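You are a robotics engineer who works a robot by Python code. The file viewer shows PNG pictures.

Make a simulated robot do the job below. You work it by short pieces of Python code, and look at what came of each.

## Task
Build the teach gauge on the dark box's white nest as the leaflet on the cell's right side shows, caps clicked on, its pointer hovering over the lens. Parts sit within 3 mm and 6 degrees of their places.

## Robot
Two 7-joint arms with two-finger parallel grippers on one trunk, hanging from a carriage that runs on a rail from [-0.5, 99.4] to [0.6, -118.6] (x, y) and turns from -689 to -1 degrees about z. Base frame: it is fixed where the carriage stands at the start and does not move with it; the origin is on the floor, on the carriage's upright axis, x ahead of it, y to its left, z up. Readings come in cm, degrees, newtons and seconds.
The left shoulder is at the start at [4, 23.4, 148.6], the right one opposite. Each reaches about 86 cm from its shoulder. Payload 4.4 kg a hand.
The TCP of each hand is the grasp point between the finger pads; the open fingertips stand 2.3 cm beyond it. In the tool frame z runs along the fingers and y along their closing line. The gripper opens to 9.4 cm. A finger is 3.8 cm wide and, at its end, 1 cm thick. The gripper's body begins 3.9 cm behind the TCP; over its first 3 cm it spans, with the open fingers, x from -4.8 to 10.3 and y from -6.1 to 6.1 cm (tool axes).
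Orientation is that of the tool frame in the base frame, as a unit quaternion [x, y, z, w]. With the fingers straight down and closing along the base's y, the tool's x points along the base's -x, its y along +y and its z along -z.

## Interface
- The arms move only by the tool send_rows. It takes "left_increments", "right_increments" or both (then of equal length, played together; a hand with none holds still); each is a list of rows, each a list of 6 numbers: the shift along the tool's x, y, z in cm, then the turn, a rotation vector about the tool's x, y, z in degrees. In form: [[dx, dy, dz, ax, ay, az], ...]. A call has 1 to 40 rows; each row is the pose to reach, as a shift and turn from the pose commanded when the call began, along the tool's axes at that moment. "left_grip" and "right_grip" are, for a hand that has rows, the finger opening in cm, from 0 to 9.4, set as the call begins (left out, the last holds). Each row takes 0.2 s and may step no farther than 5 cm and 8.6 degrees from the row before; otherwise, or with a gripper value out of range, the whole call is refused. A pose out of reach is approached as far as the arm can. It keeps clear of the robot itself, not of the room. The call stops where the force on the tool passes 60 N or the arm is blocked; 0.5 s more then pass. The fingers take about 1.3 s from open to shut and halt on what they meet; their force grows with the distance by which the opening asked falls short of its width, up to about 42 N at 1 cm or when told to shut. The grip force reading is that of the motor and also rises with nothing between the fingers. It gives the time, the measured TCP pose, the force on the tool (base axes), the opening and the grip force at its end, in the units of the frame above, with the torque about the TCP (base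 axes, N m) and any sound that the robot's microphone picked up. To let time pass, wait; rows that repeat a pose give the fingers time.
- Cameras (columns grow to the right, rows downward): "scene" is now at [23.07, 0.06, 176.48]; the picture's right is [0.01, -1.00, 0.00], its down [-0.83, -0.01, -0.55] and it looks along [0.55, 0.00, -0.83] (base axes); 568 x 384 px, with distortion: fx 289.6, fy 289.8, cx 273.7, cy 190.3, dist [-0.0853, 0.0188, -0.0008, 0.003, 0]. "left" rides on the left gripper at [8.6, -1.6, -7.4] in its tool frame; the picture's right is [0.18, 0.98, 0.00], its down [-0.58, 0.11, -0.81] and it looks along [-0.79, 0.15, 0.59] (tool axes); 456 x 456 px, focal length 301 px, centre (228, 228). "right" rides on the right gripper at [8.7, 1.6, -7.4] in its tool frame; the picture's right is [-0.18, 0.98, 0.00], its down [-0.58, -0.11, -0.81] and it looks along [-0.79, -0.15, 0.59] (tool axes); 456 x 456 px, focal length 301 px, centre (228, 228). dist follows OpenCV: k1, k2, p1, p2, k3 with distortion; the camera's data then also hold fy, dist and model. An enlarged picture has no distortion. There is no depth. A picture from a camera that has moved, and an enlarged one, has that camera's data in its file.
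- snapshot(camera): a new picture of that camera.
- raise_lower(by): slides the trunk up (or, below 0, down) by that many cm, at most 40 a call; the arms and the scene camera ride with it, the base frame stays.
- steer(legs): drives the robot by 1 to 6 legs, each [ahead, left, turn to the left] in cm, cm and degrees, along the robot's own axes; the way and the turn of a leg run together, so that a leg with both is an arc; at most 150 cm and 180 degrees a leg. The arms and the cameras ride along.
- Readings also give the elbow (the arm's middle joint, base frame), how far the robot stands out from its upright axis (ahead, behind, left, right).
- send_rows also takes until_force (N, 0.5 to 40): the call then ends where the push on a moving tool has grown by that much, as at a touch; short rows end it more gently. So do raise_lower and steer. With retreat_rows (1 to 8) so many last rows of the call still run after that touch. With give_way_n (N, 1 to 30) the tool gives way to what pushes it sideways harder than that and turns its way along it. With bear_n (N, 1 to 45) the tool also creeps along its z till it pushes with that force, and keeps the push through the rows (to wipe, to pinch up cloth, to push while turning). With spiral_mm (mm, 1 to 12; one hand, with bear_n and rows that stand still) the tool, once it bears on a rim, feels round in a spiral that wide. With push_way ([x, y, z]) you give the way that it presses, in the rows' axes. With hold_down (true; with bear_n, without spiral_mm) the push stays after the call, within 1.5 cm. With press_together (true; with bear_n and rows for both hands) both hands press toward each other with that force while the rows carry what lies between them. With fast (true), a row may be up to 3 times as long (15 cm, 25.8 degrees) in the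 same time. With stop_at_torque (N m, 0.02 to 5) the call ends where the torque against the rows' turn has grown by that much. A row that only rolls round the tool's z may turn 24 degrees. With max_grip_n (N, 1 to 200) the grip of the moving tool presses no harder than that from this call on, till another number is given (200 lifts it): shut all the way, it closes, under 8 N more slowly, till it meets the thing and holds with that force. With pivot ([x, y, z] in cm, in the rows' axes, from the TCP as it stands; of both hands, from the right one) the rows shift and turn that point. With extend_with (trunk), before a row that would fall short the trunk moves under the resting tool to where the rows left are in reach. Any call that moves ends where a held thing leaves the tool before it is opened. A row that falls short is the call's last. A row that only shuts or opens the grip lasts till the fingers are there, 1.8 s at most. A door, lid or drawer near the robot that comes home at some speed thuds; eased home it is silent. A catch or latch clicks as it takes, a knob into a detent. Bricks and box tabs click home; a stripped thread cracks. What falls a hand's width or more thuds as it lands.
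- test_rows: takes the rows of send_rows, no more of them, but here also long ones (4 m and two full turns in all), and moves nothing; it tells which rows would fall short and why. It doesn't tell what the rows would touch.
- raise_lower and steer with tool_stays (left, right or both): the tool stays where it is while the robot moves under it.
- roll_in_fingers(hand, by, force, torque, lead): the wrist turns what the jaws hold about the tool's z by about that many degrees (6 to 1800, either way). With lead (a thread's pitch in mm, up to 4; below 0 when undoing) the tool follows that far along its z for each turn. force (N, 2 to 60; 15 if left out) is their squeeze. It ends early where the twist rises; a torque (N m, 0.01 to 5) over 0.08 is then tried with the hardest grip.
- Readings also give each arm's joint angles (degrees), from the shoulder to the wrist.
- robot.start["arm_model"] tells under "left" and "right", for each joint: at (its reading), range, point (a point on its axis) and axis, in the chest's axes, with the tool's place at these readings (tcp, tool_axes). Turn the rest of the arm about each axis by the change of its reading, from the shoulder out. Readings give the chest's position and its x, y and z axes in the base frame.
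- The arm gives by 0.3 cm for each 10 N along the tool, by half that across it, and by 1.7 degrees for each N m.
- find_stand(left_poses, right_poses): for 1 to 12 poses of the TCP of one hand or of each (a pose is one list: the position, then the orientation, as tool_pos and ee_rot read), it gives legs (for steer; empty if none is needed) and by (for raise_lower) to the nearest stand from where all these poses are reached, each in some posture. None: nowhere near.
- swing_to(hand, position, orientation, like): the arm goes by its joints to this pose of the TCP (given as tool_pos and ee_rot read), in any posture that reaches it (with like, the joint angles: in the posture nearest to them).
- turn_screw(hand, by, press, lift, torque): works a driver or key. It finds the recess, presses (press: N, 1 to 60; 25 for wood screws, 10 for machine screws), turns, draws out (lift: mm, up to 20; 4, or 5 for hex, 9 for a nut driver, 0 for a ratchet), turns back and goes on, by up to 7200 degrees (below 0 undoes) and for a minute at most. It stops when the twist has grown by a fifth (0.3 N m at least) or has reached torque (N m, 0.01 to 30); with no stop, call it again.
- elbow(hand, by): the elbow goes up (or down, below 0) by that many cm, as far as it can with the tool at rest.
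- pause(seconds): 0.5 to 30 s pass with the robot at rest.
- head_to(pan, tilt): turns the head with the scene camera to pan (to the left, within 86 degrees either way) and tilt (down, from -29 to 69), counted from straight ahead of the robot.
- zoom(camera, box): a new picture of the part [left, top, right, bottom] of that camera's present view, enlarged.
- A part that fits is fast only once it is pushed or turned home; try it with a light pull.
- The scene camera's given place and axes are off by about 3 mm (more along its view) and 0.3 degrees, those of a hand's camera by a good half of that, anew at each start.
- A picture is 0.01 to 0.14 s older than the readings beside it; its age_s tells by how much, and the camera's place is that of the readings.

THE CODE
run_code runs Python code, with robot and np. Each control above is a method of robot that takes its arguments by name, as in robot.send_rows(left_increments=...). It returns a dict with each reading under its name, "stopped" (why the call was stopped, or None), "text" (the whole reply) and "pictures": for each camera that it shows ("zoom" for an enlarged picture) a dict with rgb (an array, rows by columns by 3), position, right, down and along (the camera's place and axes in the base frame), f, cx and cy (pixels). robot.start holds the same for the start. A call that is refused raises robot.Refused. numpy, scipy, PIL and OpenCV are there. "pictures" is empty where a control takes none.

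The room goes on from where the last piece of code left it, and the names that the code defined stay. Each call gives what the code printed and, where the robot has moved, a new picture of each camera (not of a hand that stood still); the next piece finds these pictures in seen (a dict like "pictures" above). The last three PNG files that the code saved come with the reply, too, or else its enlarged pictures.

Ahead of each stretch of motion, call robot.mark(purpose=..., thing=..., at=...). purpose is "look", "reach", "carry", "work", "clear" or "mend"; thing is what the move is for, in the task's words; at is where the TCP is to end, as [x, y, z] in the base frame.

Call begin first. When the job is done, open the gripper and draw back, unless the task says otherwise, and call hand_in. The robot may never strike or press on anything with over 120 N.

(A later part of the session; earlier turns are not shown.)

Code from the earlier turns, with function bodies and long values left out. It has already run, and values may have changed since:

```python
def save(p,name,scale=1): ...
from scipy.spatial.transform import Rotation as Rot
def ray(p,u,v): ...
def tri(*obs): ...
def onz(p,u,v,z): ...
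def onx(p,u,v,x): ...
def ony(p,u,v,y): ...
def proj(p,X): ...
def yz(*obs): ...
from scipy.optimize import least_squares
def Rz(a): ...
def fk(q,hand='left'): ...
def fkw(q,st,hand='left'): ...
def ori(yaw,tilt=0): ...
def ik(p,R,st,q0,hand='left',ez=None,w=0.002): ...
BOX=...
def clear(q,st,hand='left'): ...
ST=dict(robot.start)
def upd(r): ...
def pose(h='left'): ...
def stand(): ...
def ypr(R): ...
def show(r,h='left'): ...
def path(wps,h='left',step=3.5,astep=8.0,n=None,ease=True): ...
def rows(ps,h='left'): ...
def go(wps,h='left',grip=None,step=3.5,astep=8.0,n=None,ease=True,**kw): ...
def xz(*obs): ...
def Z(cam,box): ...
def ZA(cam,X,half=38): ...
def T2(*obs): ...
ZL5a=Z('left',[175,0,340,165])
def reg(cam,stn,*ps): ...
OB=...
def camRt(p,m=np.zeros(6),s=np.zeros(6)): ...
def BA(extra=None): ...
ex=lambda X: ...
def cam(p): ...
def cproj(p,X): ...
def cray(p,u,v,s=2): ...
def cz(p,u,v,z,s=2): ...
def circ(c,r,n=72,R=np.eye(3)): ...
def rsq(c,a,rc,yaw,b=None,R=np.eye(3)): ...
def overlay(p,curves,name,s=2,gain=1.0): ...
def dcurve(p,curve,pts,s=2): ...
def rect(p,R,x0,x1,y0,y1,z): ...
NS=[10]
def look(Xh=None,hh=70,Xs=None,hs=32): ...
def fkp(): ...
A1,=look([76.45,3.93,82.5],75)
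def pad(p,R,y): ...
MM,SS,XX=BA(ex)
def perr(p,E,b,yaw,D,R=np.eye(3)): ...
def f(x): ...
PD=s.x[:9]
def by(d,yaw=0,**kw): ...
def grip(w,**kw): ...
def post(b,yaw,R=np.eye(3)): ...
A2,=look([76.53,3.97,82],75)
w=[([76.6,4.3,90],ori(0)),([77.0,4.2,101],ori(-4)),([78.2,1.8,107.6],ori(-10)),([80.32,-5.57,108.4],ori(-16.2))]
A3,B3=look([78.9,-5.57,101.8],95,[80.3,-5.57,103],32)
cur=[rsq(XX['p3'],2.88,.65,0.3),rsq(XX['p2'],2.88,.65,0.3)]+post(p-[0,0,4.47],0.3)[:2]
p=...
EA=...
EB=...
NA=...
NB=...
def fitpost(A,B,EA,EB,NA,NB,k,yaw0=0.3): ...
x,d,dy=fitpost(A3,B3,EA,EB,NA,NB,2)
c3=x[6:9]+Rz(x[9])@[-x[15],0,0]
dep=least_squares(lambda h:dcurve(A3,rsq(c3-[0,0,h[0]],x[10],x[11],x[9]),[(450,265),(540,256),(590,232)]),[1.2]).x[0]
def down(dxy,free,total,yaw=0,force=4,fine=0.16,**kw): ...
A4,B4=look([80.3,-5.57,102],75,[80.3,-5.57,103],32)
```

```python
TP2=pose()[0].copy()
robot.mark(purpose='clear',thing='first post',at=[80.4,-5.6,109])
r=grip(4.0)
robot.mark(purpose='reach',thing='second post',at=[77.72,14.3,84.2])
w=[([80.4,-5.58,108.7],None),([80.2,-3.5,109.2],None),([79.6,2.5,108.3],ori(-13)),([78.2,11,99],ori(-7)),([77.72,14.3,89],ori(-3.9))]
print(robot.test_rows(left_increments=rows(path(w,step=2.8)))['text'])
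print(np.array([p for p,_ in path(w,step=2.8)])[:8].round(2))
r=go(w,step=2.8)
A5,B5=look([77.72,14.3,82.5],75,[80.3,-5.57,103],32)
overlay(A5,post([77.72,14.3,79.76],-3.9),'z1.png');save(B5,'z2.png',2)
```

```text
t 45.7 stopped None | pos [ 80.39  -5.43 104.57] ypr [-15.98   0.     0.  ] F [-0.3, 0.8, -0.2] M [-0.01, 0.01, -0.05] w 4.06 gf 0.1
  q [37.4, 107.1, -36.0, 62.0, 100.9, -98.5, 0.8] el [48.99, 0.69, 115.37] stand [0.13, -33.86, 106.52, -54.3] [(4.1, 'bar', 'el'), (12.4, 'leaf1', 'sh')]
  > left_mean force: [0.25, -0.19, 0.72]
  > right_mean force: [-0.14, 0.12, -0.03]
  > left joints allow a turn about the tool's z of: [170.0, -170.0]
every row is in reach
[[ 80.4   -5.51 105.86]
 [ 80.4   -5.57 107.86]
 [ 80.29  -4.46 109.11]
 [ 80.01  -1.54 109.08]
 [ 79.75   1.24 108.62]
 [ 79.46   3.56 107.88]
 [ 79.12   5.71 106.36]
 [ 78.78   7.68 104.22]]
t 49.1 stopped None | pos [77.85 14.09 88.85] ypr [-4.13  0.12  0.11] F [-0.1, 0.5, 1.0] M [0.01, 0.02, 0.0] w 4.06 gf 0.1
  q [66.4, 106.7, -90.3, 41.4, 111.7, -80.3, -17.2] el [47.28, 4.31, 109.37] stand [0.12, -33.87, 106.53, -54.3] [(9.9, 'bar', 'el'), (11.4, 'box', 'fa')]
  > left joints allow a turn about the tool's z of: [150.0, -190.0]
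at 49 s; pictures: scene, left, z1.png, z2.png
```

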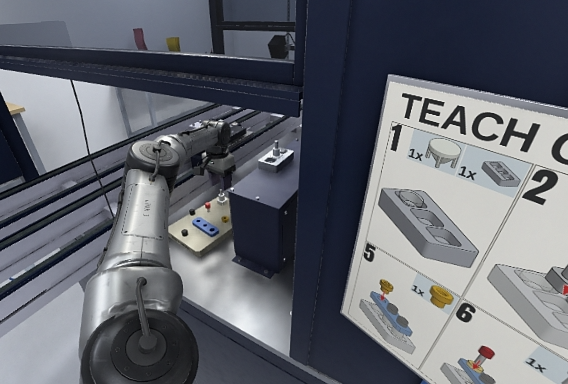

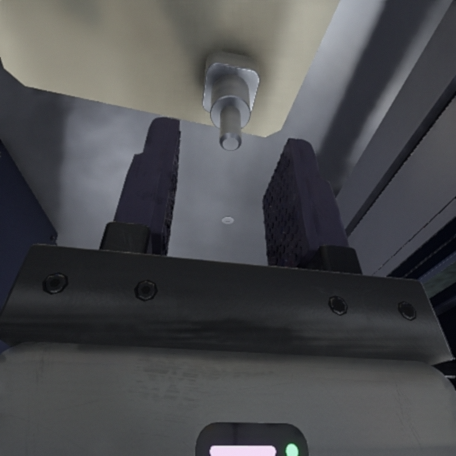

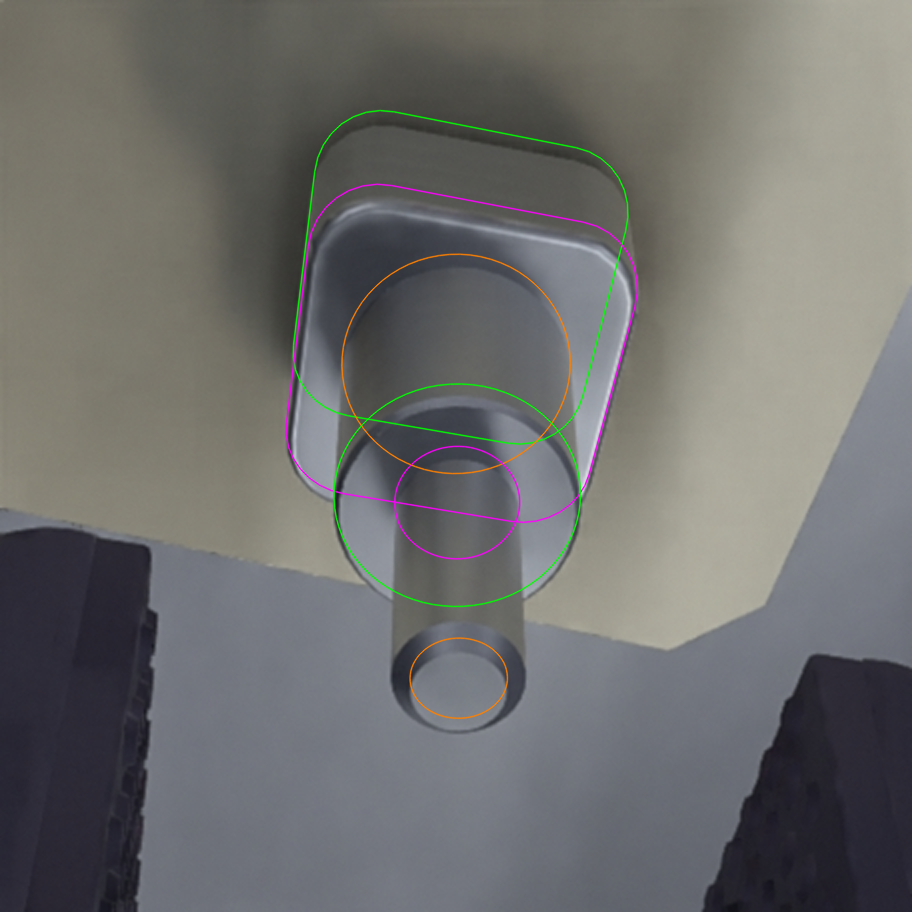

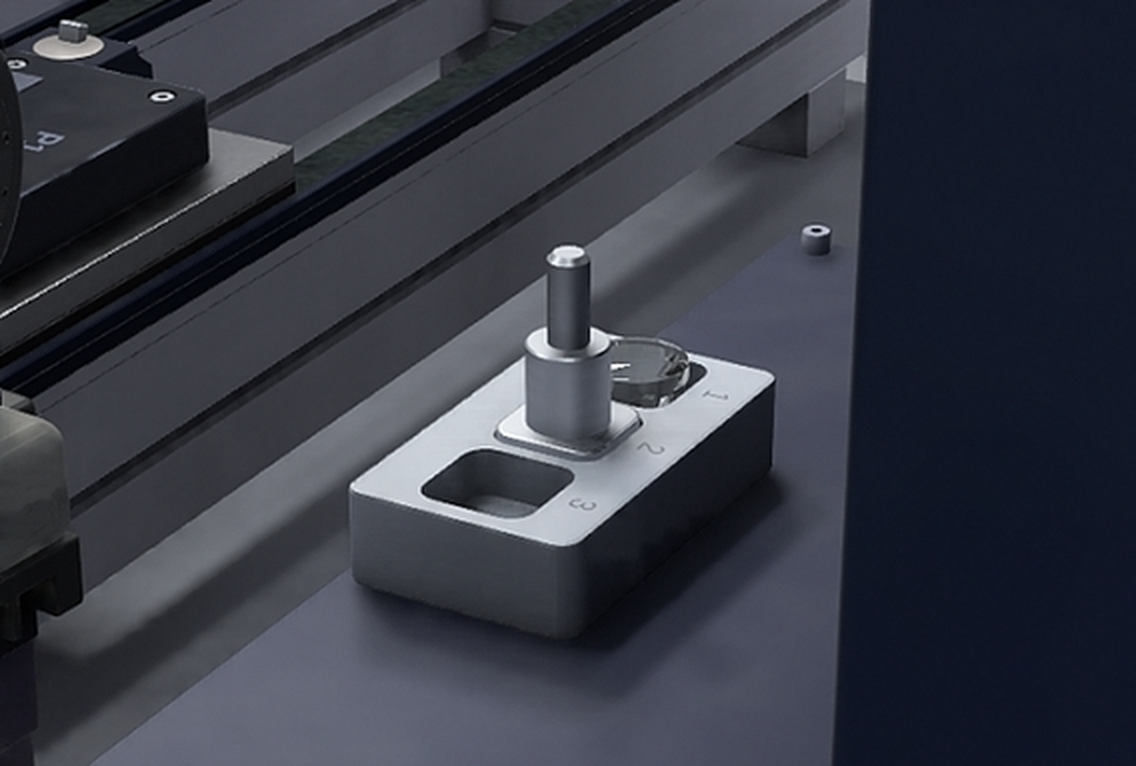

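```python
CT=np.array([8.63,-1.6,-7.42])
al=np.array([-0.7925,0.1486,0.5915]);al/=np.linalg.norm(al);rt=np.array([0.1843,0.9829,0]);rt-=al*(rt@al);rt/=np.linalg.norm(rt)
CR=np.array([rt,np.cross(al,rt),al]).T
def ctool(p):
    R,t=camRt(p);Rt=R@CR.T;return t-Rt@CT,Rt
pt,Rt=ctool(A3);print('held post in tool',(Rt.T@(x[:3]-pt)).round(3),ypr(Rt))
E=dict(b=[(385,125),(480,142),(570,160),(330,150),(615,190)],t=[(380,198),(480,215),(590,236),(637,305),(612,400),(312,245),(300,340),(289,445),(310,488)],cb=[(458,266)],ct=[(336,505),(580,505),(458,395),(370,585),(550,580)],pb=[(458,459)],pt=[(411,692),(506,692),(458,652),(458,731)],pc=[(392,678),(526,678),(458,622)])
s=least_squares(lambda x:perr(A5,E,x[:3],x[3],PD)+[(x[2]-79.76)/.1],[77.72,14.3,79.76,-3.9]);print(s.x.round(2),s.fun.std())
pt,Rt=ctool(A5);d=s.x[:3]+[0,0,4.45]-pt;print(d,ypr(Rt))
assert np.abs(d[:2]).max()<0.5
r=by(d,step=1.6);assert r['stopped'] is None
r=grip(0)
YP2=s.x[3]-ypr(Rt)[0]
```

```text
held post in tool [ 0.137 -0.019  4.499] [-15.97  -0.11   0.  ]
[77.82 14.31 79.78 -3.65] 0.9769382811579561
[-0.21478893  0.12305421 -4.69423856] [-4.11  0.09  0.18]
t 50.5 stopped None | pos [77.61 14.28 84.41] ypr [-4.13  0.12  0.22] F [0.2, 0.1, 0.9] M [0.0, 0.01, -0.03] w 4.06 gf 0.2
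  q [71.2, 104.9, -102.8, 40.6, 117.2, -74.3, -18.6] el [47.87, 3.31, 107.89] stand [0.12, -33.86, 106.53, -54.3] [(9.3, 'conv', 'wr'), (9.7, 'box', 'fa')]
  > left joints allow a turn about the tool's z of: [150.0, -190.0]
t 51.7 stopped None | pos [77.63 14.26 84.39] ypr [-4.13  0.12  0.22] F [-0.4, 0.1, -1.2] M [0.01, 0.01, 0.02] w 1.86 gf 41.6
  q [71.2, 104.8, -102.8, 40.6, 117.3, -74.3, -18.6] el [47.74, 3.53, 107.85] stand [0.13, -33.86, 106.53, -54.3] [(9.3, 'conv', 'wr'), (9.6, 'box', 'fa')]
  > left_mean force: [0.18, -0.16, 0.1]
  > right_mean force: [-0.05, -0.09, 0.12]
  > left joints allow a turn about the tool's z of: [150.0, -190.0]
at 52 s; pictures: scene, left
```

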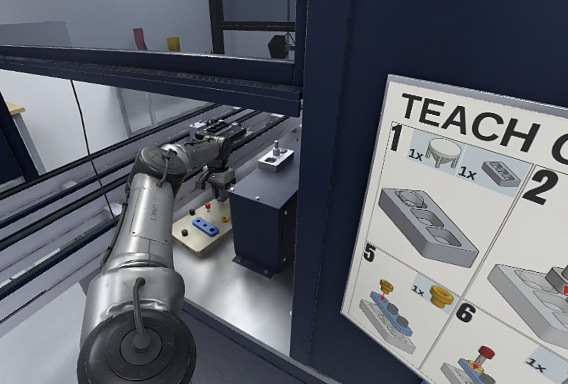

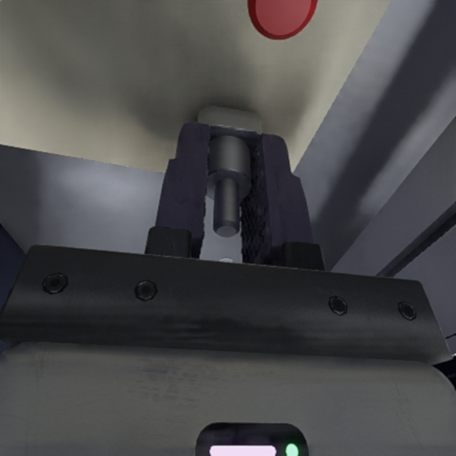

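```python
robot.mark(purpose='carry',thing='second post into nest pocket 3',at=[77.1,-5.58,104.7])
w=[([77.55,14.1,89],None),([77.0,7.5,101.5],ori(-2.5)),([76.8,1.8,107.6],ori(-1)),([77.1,-5.58,108.2],ori(-0.1))]
r=go(w,step=2.8)
A6,B6=look([76.6,-5.57,103],90,[80.3,-5.57,103],32)
save(A6,'z1.png',2);save(B6,'z2.png',2)
```

```text
t 55.1 stopped None | pos [ 77.02  -5.53 108.22] ypr [-0.11  0.11 -0.34] F [-0.2, 0.1, 0.4] M [-0.03, -0.01, -0.02] w 1.86 gf 41.8
  q [43.5, 112.4, -39.1, 69.9, 103.2, -101.4, 20.4] el [46.07, 2.96, 117.31] stand [0.09, -33.9, 106.5, -54.3] [(2.3, 'bar', 'el'), (12.4, 'leaf1', 'sh')]
  > left joints allow a turn about the tool's z of: [190.0, -180.0]
at 55 s; pictures: scene, left, z1.png, z2.png
```

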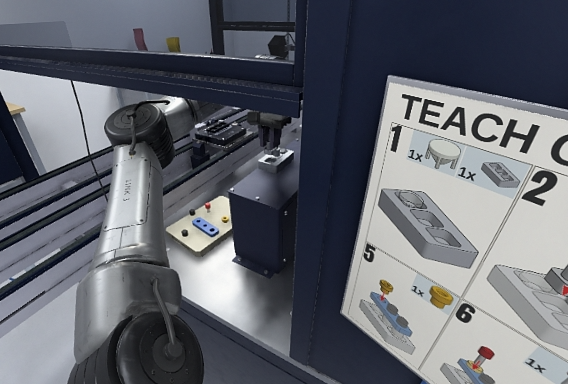

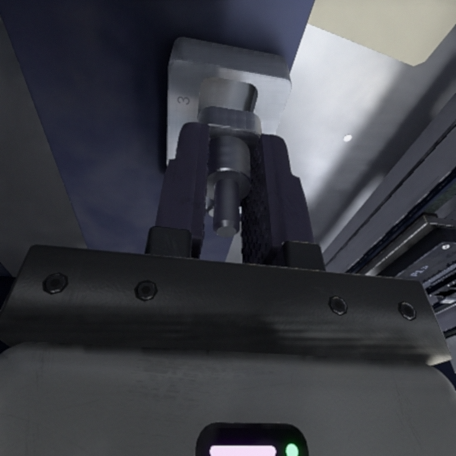

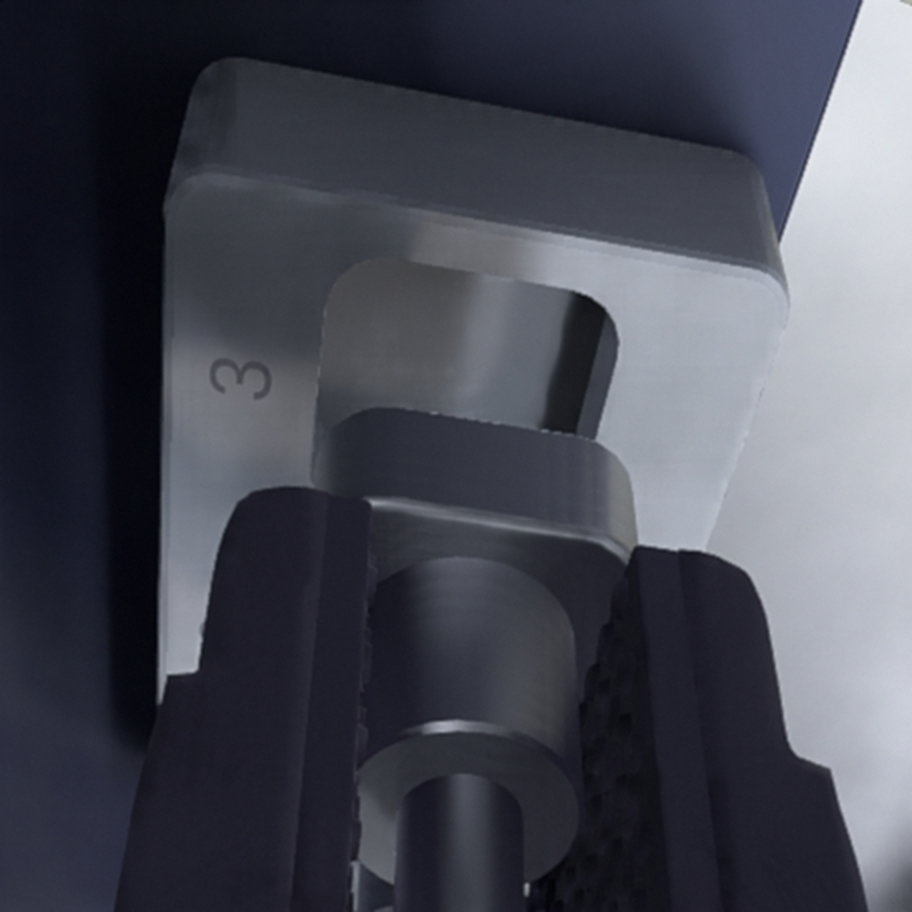

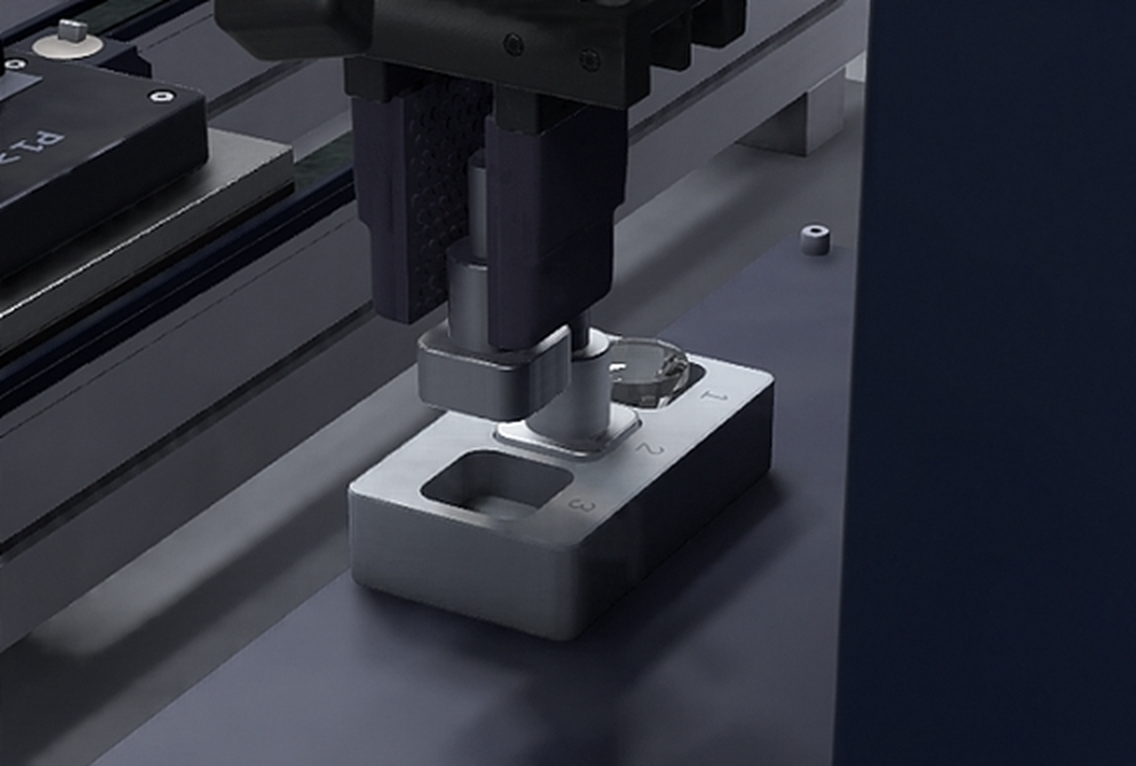

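```python
XN=x.copy()
EA=dict(b=[(390,407),(470,420),(570,434),(605,449),(345,420)],t=[(380,495),(480,511),(580,529),(620,546)],cb=[(462,557),(400,572),(520,572),(562,610)],ct=[(462,718),(400,731),(530,734),(580,800),(560,860),(372,865)],pb=[(460,773),(415,789),(505,789)])
EB=dict(b=[(428,404),(465,412),(505,420),(528,416),(550,400),(568,384)],t=[(418,344),(440,355),(480,363),(510,367),(545,349),(570,329)])
NA={3:[(314,445),(319,380),(327,305),(350,270),(390,259),(470,271),(560,287),(600,304),(619,345),(608,395),(596,436)]}
NB={3:[(421,492),(440,468),(480,450),(520,454),(560,463),(574,475),(555,499),(470,511),(435,503)]}
def fitpost2(A,B,EA,EB,NA,NB):
    p,_=ctool(A)
    def f(x):
        SS[B['stn']]=np.r_[x[10:13],0,0,0]
        Rt=Rot.from_rotvec(np.radians([x[4],x[5],0])).as_matrix()
        e=perr(A,EA,x[:3],x[3],PD,Rt)+perr(B,EB,x[:3],x[3],PD,Rt)
        for P_,N in ((A,NA),(B,NB)): e+=list(dcurve(P_,rsq(x[6:9],XN[10],XN[11],x[9]),N[3]))
        return e+list(x[10:13]/0.15)+[x[4]/.5,x[5]/.5,(x[2]-(p[2]-4.5))/.08,(x[9]-.33)/.2]
    s=least_squares(f,np.r_[p-[0,0,4.47],0.3,0,0,XX['p3'],0.3,0,0,0]);x=s.x;f(x)
    print(x.round(3),'rms',s.fun.std().round(2),'offset',(x[6:9]-x[:3]).round(3),x[9]-x[3]);return x,x[6:9]-x[:3],x[9]-x[3]
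x,d,dy=fitpost2(A6,B6,EA,EB,NA,NB)
ZE=ZA('scene',np.array(ST['left_elbow'])+[0,0,4],50);reg('scene',NS[0],ZE)
el=np.array(ST['left_elbow']);ax=fkw(np.array(ST['left_joint angles']),stand())[3][3];print(ax)
overlay(ZE,[circ(el-ax*5,4),circ([el[0],el[1],126.7],4),np.array([[44.3,-30,126.7],[44.3,40,126.7]])],'z1.png',gain=1.5)
```

```text
[ 7.71720e+01 -5.42400e+00  1.03643e+02  3.90000e-02 -1.12000e-01
 -2.76000e-01  7.71920e+01 -5.44800e+00  1.01309e+02  5.40000e-01
 -3.30000e-02  2.40000e-02 -1.25000e-01] rms 1.39 offset [ 0.02  -0.024 -2.334] 0.500575124536152
[ 0.26143895  0.14296448 -0.95457364]
at 55 s; pictures: z1.png
```

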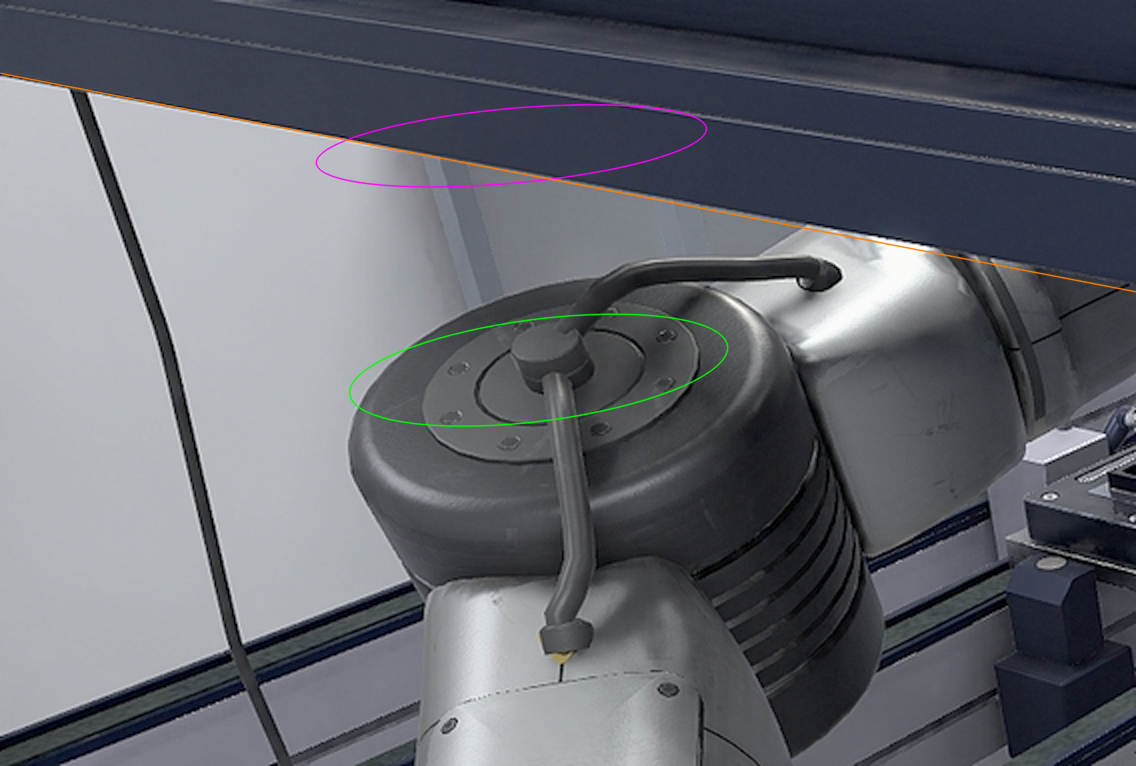

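```python
BOX['bar']=([44.3,-30,126.7],[53,80,250])
r=down(d,1.9,2.334+1.244+0.12,yaw=0.4)
A7,B7=look([77.1,-5.57,102],75,[80.3,-5.57,103],32)
save(A7,'z1.png',2);save(B7,'z2.png',2)
```

```text
t 57.7 stopped stopped in row 10 (left hand): the force on the tool changed by as much as was asked; the commanded pose now lies on the row's line, as far along as the tool got | pos [ 77.02  -5.38 105.66] ypr [ 0.23  0.   -0.23] F [-0.2, -0.8, -0.3] M [0.01, 0.03, -0.04] w 1.86 gf 42.3
  q [46.0, 112.4, -44.6, 71.9, 103.8, -98.0, 21.4] el [46.21, 2.98, 116.47] stand [0.1, -33.9, 106.49, -54.3] [(3.6, 'bar', 'el'), (12.4, 'leaf1', 'sh')]
  > left joints allow a turn about the tool's z of: [190.0, -180.0]
  > stopped in row 10 (left hand): the force on the tool changed by as much as was asked; the commanded pose now lies on the row's line, as far along as the tool got
  moved [ 0.    0.15 -2.56]
at 58 s; pictures: scene, left, z1.png, z2.png
```

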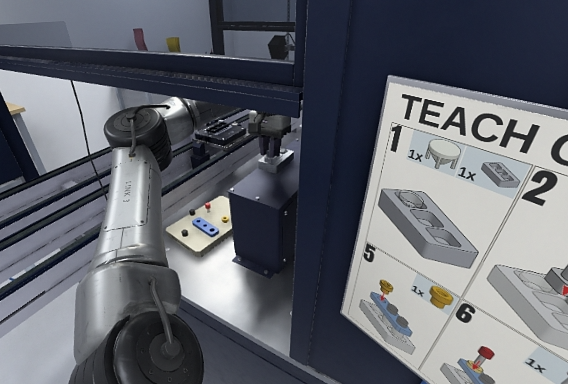

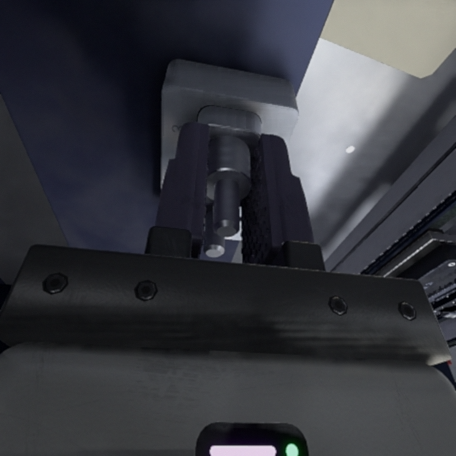

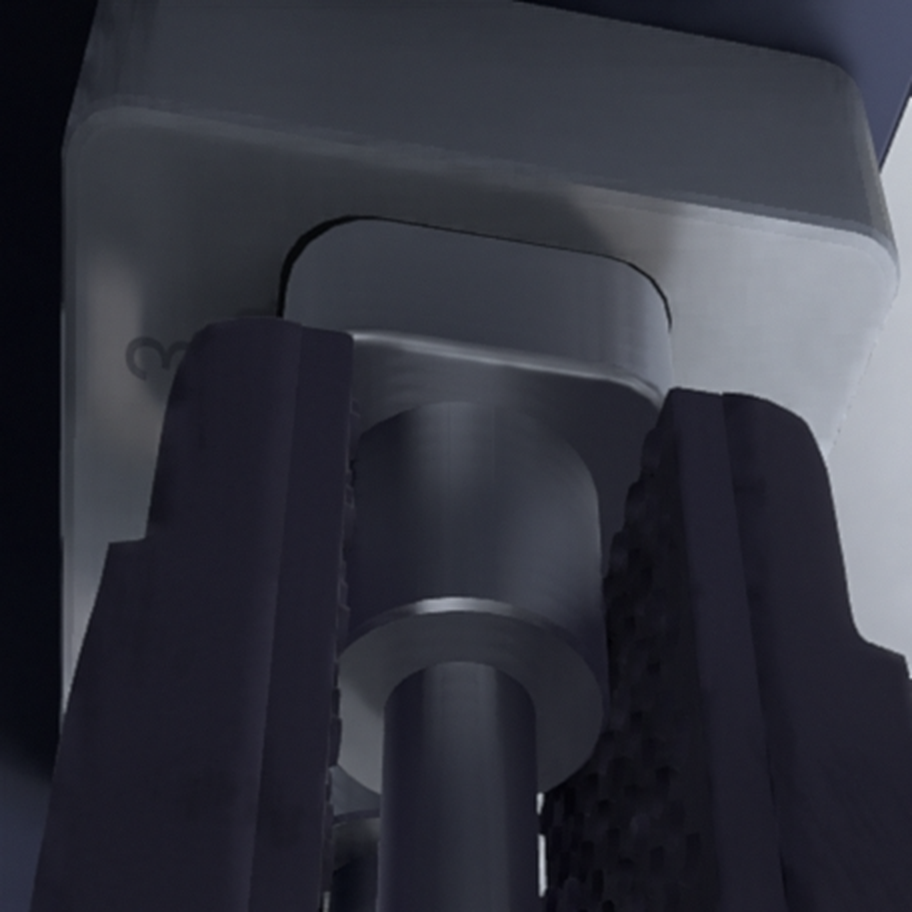

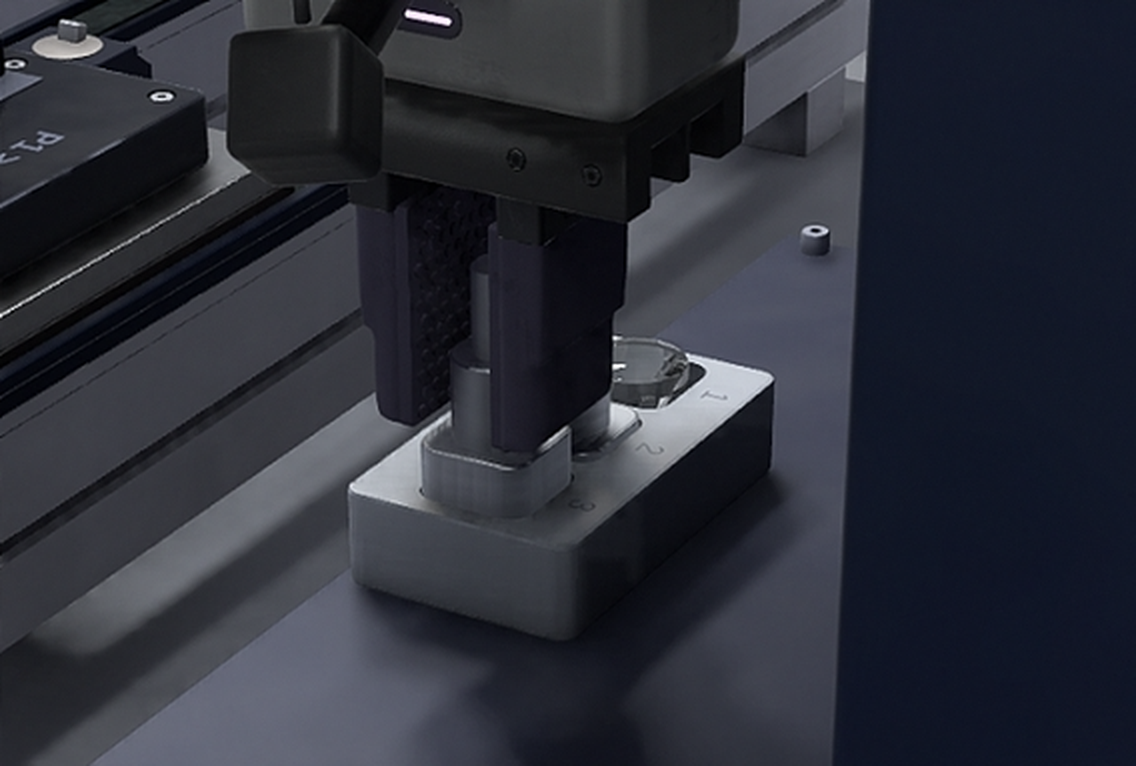

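```python
r=down([0.02,-0.03],0.5,1.2,force=5)
B7,=look(None,0,[80.3,-5.57,103],32)
save(B7,'z2.png',2)
```

```text
t 59.3 stopped None | pos [ 77.24  -5.51 104.71] ypr [ 0.46  0.   -0.23] F [-0.7, -0.7, 1.9] M [0.04, 0.08, 0.0] w 1.86 gf 41.8
  q [46.8, 112.3, -46.7, 72.6, 104.0, -96.5, 21.6] el [46.12, 3.24, 116.35] stand [0.12, -33.89, 106.51, -54.3] [(3.8, 'bar', 'el'), (12.4, 'leaf1', 'sh')]
  > left joints allow a turn about the tool's z of: [190.0, -180.0]
  moved [ 0.22 -0.13 -0.95]
at 59 s; pictures: scene, left, z2.png
```

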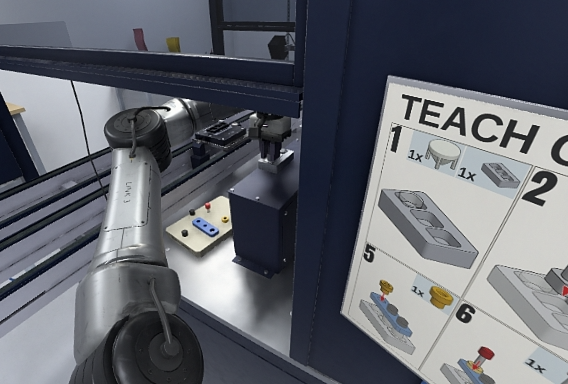

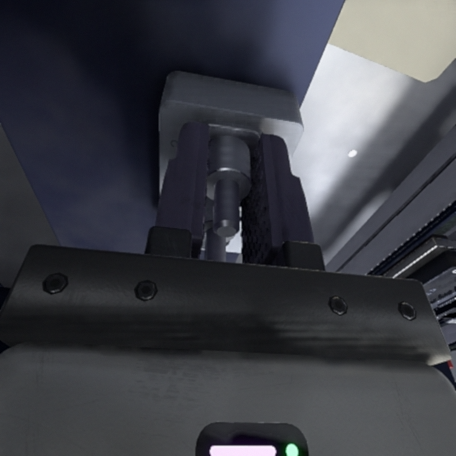

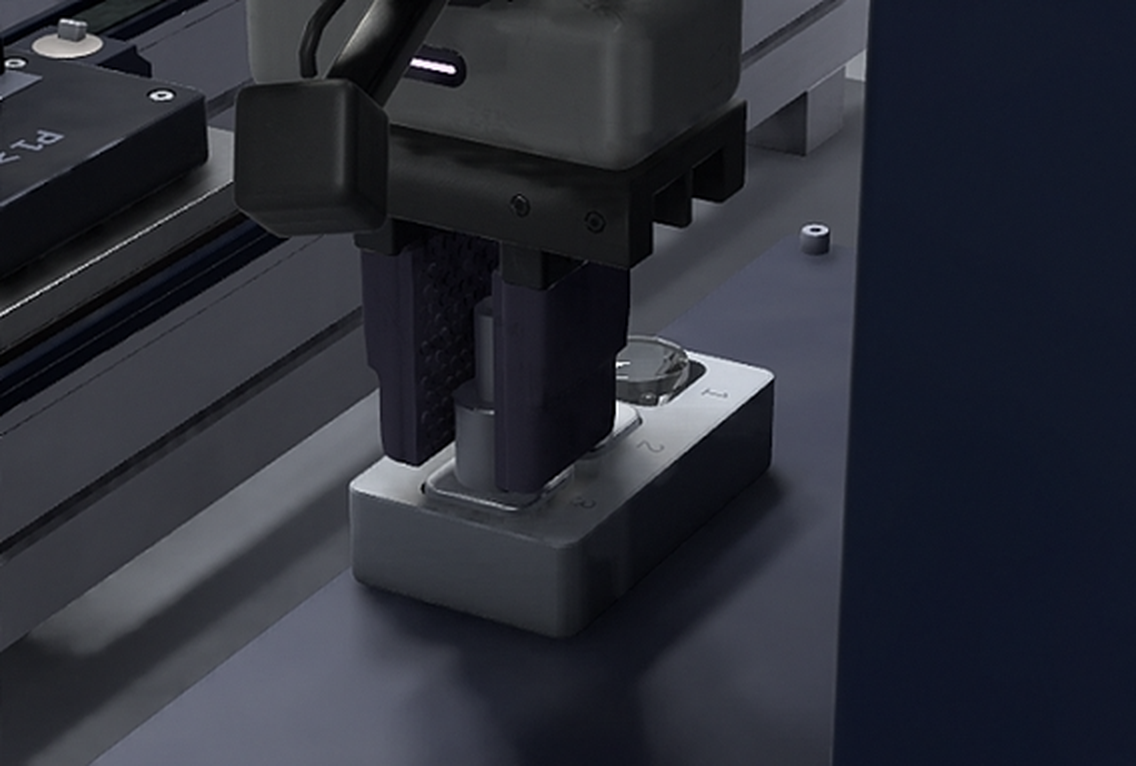

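```python
TP3=pose()[0].copy()
zb=XX['mid'][2];dv=XX['big']-XX['end'];YB=np.degrees(np.arctan2(dv[1],dv[0]))
BARC=np.array([Rz(-YB)@(cz(ZL5a,u,v,zb)-XX['mid']) for u,v in [(142,270),(99,293),(66,432),(88,472),(588,641),(628,626),(693,510),(681,471)]]);print(YB,np.linalg.norm(dv)/2,BARC.round(2))
robot.mark(purpose='clear',thing='second post',at=[77.2,-5.5,109])
r=grip(5.2)
m=XX['mid']
robot.mark(purpose='reach',thing='blue bar',at=[float(m[0]),float(m[1]),82.3])
p=pose()[0]
w=[([p[0],p[1],108.6],None),([76.6,-3.5,109.0],ori(-4)),([74.5,2.5,107.8],ori(-22)),([68,9,98],ori(-65)),([m[0],m[1],86.5],ori(YB))]
print(robot.test_rows(left_increments=rows(path(w,step=2.8)))['text'])
r=go(w,step=2.8)
A8,B8=look(m,110,[80.3,-5.57,103],32)
def bar(c,yaw,R=np.eye(3)):
    c=np.array(c,float);M=R@Rz(yaw);o=np.r_[BARC,BARC[:1]]@M.T+c
    return [o,o-R[:,2]*1.2,circ(c,.65,R=R),circ(c-M[:,0]*3.25,.65,R=R),circ(c+M[:,0]*3.25,.85,R=R)]
overlay(A8,bar(m,YB),'z1.png');save(B8,'z2.png',2)
```

```text
-99.01004861731292 3.252902635384427 [[ 4.39 -1.56  0.  ]
 [ 4.89 -1.05  0.  ]
 [ 4.86  1.09  0.  ]
 [ 4.39  1.59  0.  ]
 [-4.39  1.57  0.  ]
 [-4.9   1.09  0.  ]
 [-4.86 -1.09  0.  ]
 [-4.35 -1.59  0.  ]]
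t 60.5 stopped None | pos [ 77.21  -5.45 104.59] ypr [ 0.46  0.   -0.23] F [0.4, 0.7, -0.7] M [0.04, 0.0, 0.01] w 5.26 gf 0.0
  q [46.9, 112.3, -46.9, 72.7, 104.0, -96.3, 21.6] el [45.9, 3.5, 116.36] stand [0.1, -33.89, 106.5, -54.3] [(3.9, 'bar', 'el'), (12.4, 'leaf1', 'sh')]
  > left_mean force: [-0.08, -0.16, 0.65]
  > right_mean force: [0.28, 0.23, 0.02]
  > left joints allow a turn about the tool's z of: [190.0, -180.0]
every row is in reach
t 64.3 stopped None | pos [64.38 10.2  86.4 ] ypr [-9.892e+01 -2.500e-01 -6.000e-02] F [-0.7, -0.2, -0.3] M [0.04, -0.03, 0.03] w 5.26 gf 0.1
  q [81.4, 131.9, -96.8, 88.3, 96.5, -76.9, -89.5] el [32.75, 12.36, 109.61] stand [0.1, -33.9, 106.5, -54.3] [(5.3, 'cable', 'fa'), (7.2, 'box', 'wr')]
  > left joints allow a turn about the tool's z of: [80.0, -290.0]
at 64 s; pictures: scene, left, z1.png, z2.png
```

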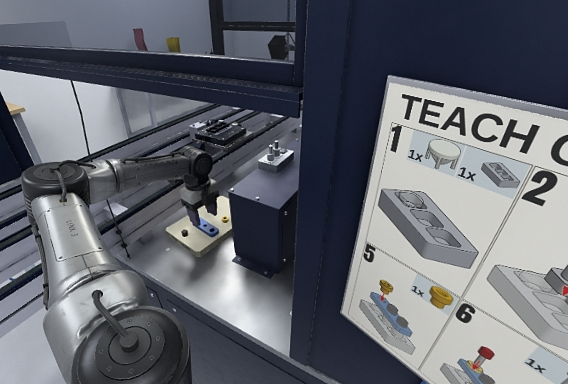

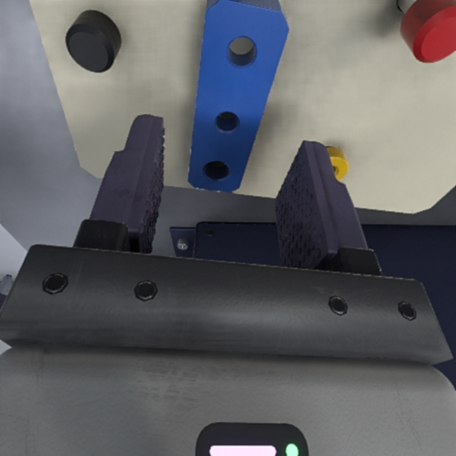

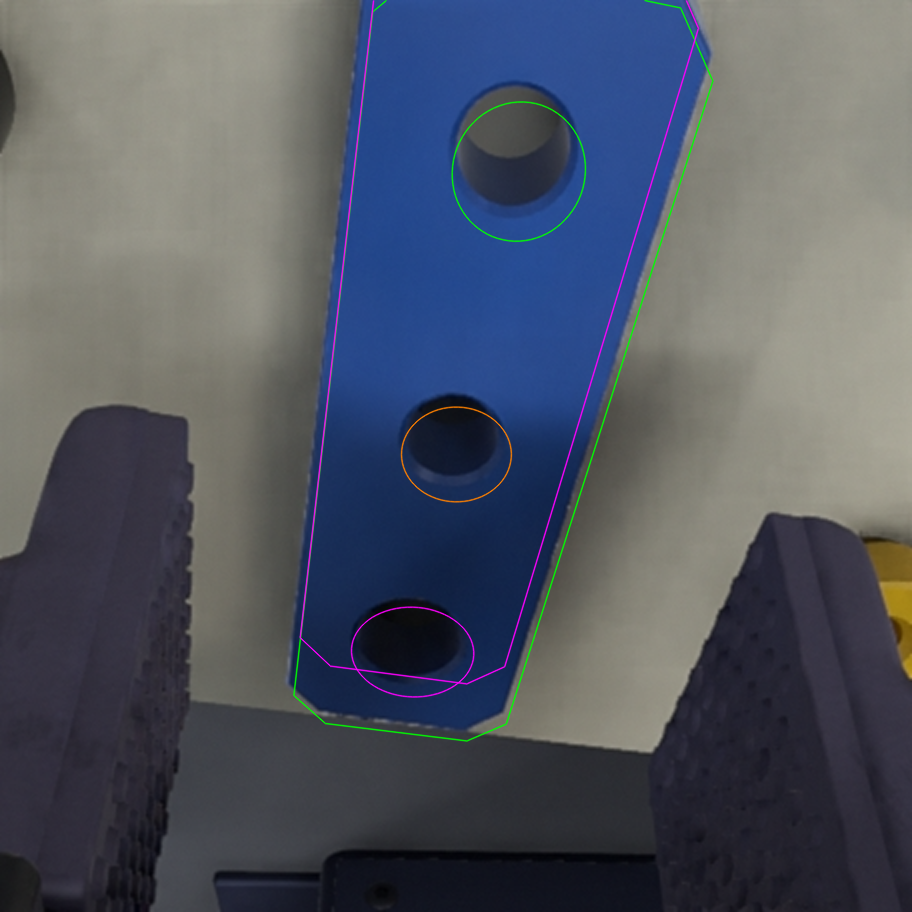

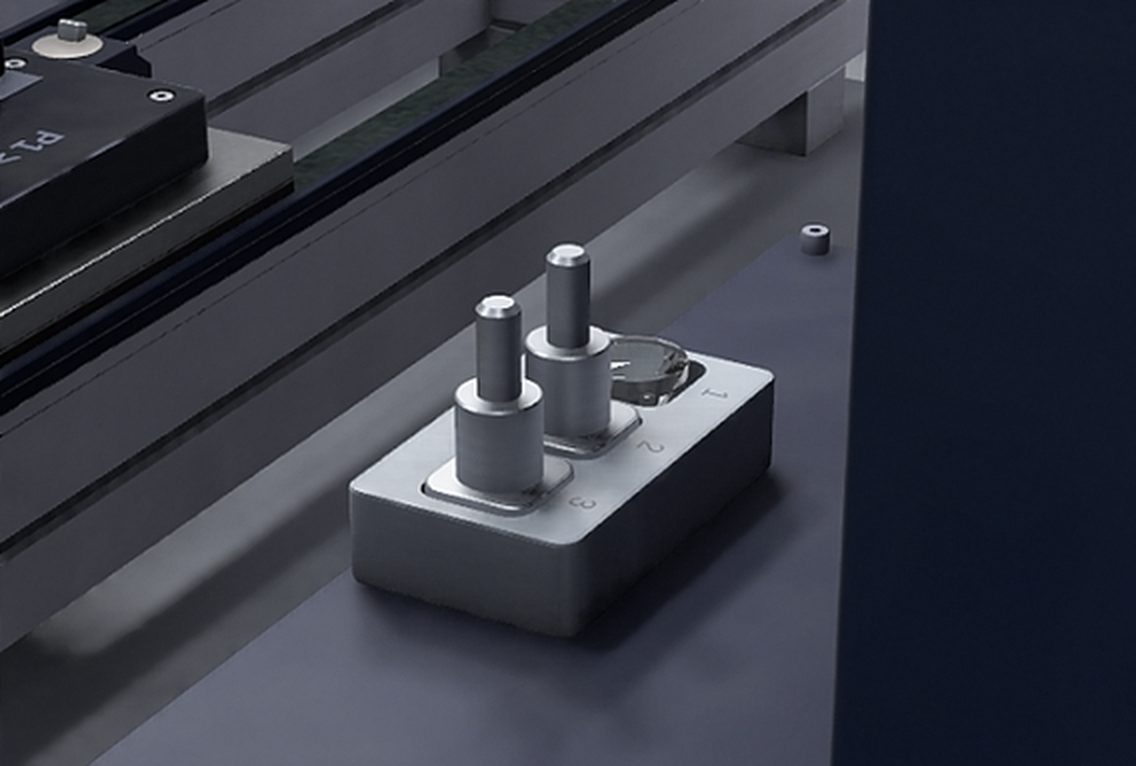

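```python
OB['end'].append((A8,513,152,2));OB['mid'].append((A8,452,441,2));OB['big'].append((A8,406,644,2))
keep={k:v for k,v in SS.items()}
MM,SS,XX=BA(ex);print(MM['left'].round(2),SS[A8['stn']].round(2),{k:XX[k].round(2) for k in ['mid','cap1','cap2','ring','ptr','corner']})
pt,Rt=ctool(A8);pt=pt+SS[A8['stn']][:3]
H=[cz(A8,u,v,XX['mid'][2]) for u,v in [(513,152),(452,441),(406,644)]];dv=H[2]-H[0];yb=np.degrees(np.arctan2(dv[1],dv[0]))
d=np.r_[H[1][:2],XX['mid'][2]-1.2+2.5]-pt;dy=yb-ypr(Rt)[0]-SS[A8['stn']][5];print(d,dy,np.linalg.norm(dv))
assert np.abs(d[:2]).max()<0.5
r=by(d,yaw=dy,step=1.5);assert r['stopped'] is None
r=grip(0)
```

```text
cost 23.675158785838605 244 132
[ 0.12  0.02  0.04 -0.03 -0.05 -0.15] [ 0.01 -0.03 -0.01 -0.   -0.    0.01] {'mid': array([64.62, 10.31, 80.93]), 'cap1': array([59.19, 13.55, 81.32]), 'cap2': array([67.87, 18.85, 81.32]), 'ring': array([70.47,  7.31, 81.  ]), 'ptr': array([71.52, 15.09, 82.97]), 'corner': array([55.74,  6.1 , 79.7 ])}
[ 0.06080556 -0.02913775 -4.03462841] -0.26701540919744116 6.532000679398047
t 65.8 stopped None | pos [64.63 10.13 82.34] ypr [-9.933e+01 -1.000e-02 -1.600e-01] F [-0.5, -0.3, 0.1] M [0.0, -0.01, 0.01] w 5.26 gf 0.2
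  q [83.8, 130.3, -103.2, 87.0, 95.3, -72.3, -89.9] el [33.27, 12.28, 108.28] stand [0.1, -33.89, 106.5, -54.3] [(5.3, 'cable', 'fa'), (6.5, 'box', 'wr')]
  > left joints allow a turn about the tool's z of: [80.0, -290.0]
t 66.7 stopped None | pos [64.64 10.14 82.32] ypr [-9.933e+01 -1.000e-02 -1.600e-01] F [0.0, 0.0, 1.0] M [-0.01, 0.02, -0.01] w 3.19 gf 41.7
  q [83.8, 130.3, -103.2, 86.9, 95.3, -72.3, -89.9] el [33.27, 12.28, 108.28] stand [0.11, -33.89, 106.5, -54.3] [(5.2, 'cable', 'fa'), (6.6, 'box', 'wr')]
  > left_mean force: [-0.14, 0.03, 0.31]
  > right_mean force: [-0.17, 0.18, -0.08]
  > left joints allow a turn about the tool's z of: [80.0, -290.0]
at 67 s; pictures: scene, left
```

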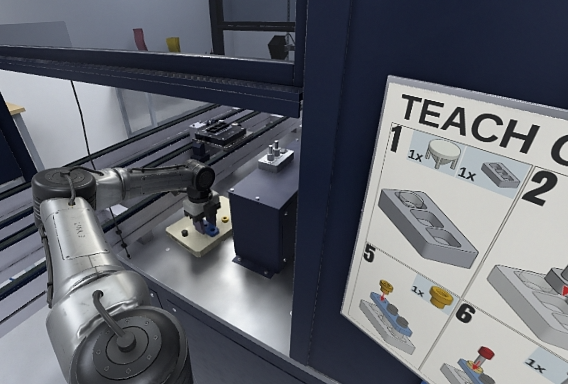

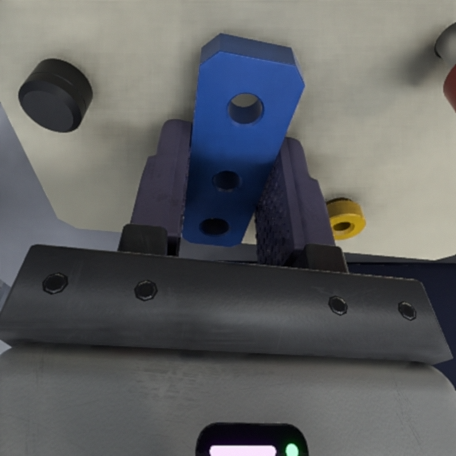

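```python
robot.mark(purpose='carry',thing='blue bar onto the posts',at=[80.35,-5.55,106.1])
w=[([64.9,10.1,87.5],ori(-97)),([72,8.5,99],ori(-52)),([79,3.5,107.8],ori(-10)),([80.35,-1.7,109.0],ori(0))]
print(robot.test_rows(left_increments=rows(path(w,step=2.8)))['text'])
r=go(w,step=2.8)
A9,B9=look([79.5,-3.4,106.5],115,[80.3,-5.57,103],32)
save(A9,'z1.png',2);save(B9,'z2.png',2)
```

```text
every row is in reach
t 70.6 stopped None | pos [ 80.32  -1.59 109.18] ypr [ 0.   -0.11  0.  ] F [-0.6, -0.6, -0.8] M [0.02, -0.01, 0.0] w 3.19 gf 42.4
  q [34.3, 108.0, -27.7, 53.8, 97.6, -104.7, 9.7] el [48.62, 0.3, 116.84] stand [0.19, -33.93, 106.61, -54.3] [(3.6, 'bar', 'el'), (12.3, 'leaf1', 'sh')]
  > left joints allow a turn about the tool's z of: [180.0, -160.0]
at 71 s; pictures: scene, left, z1.png, z2.png
```

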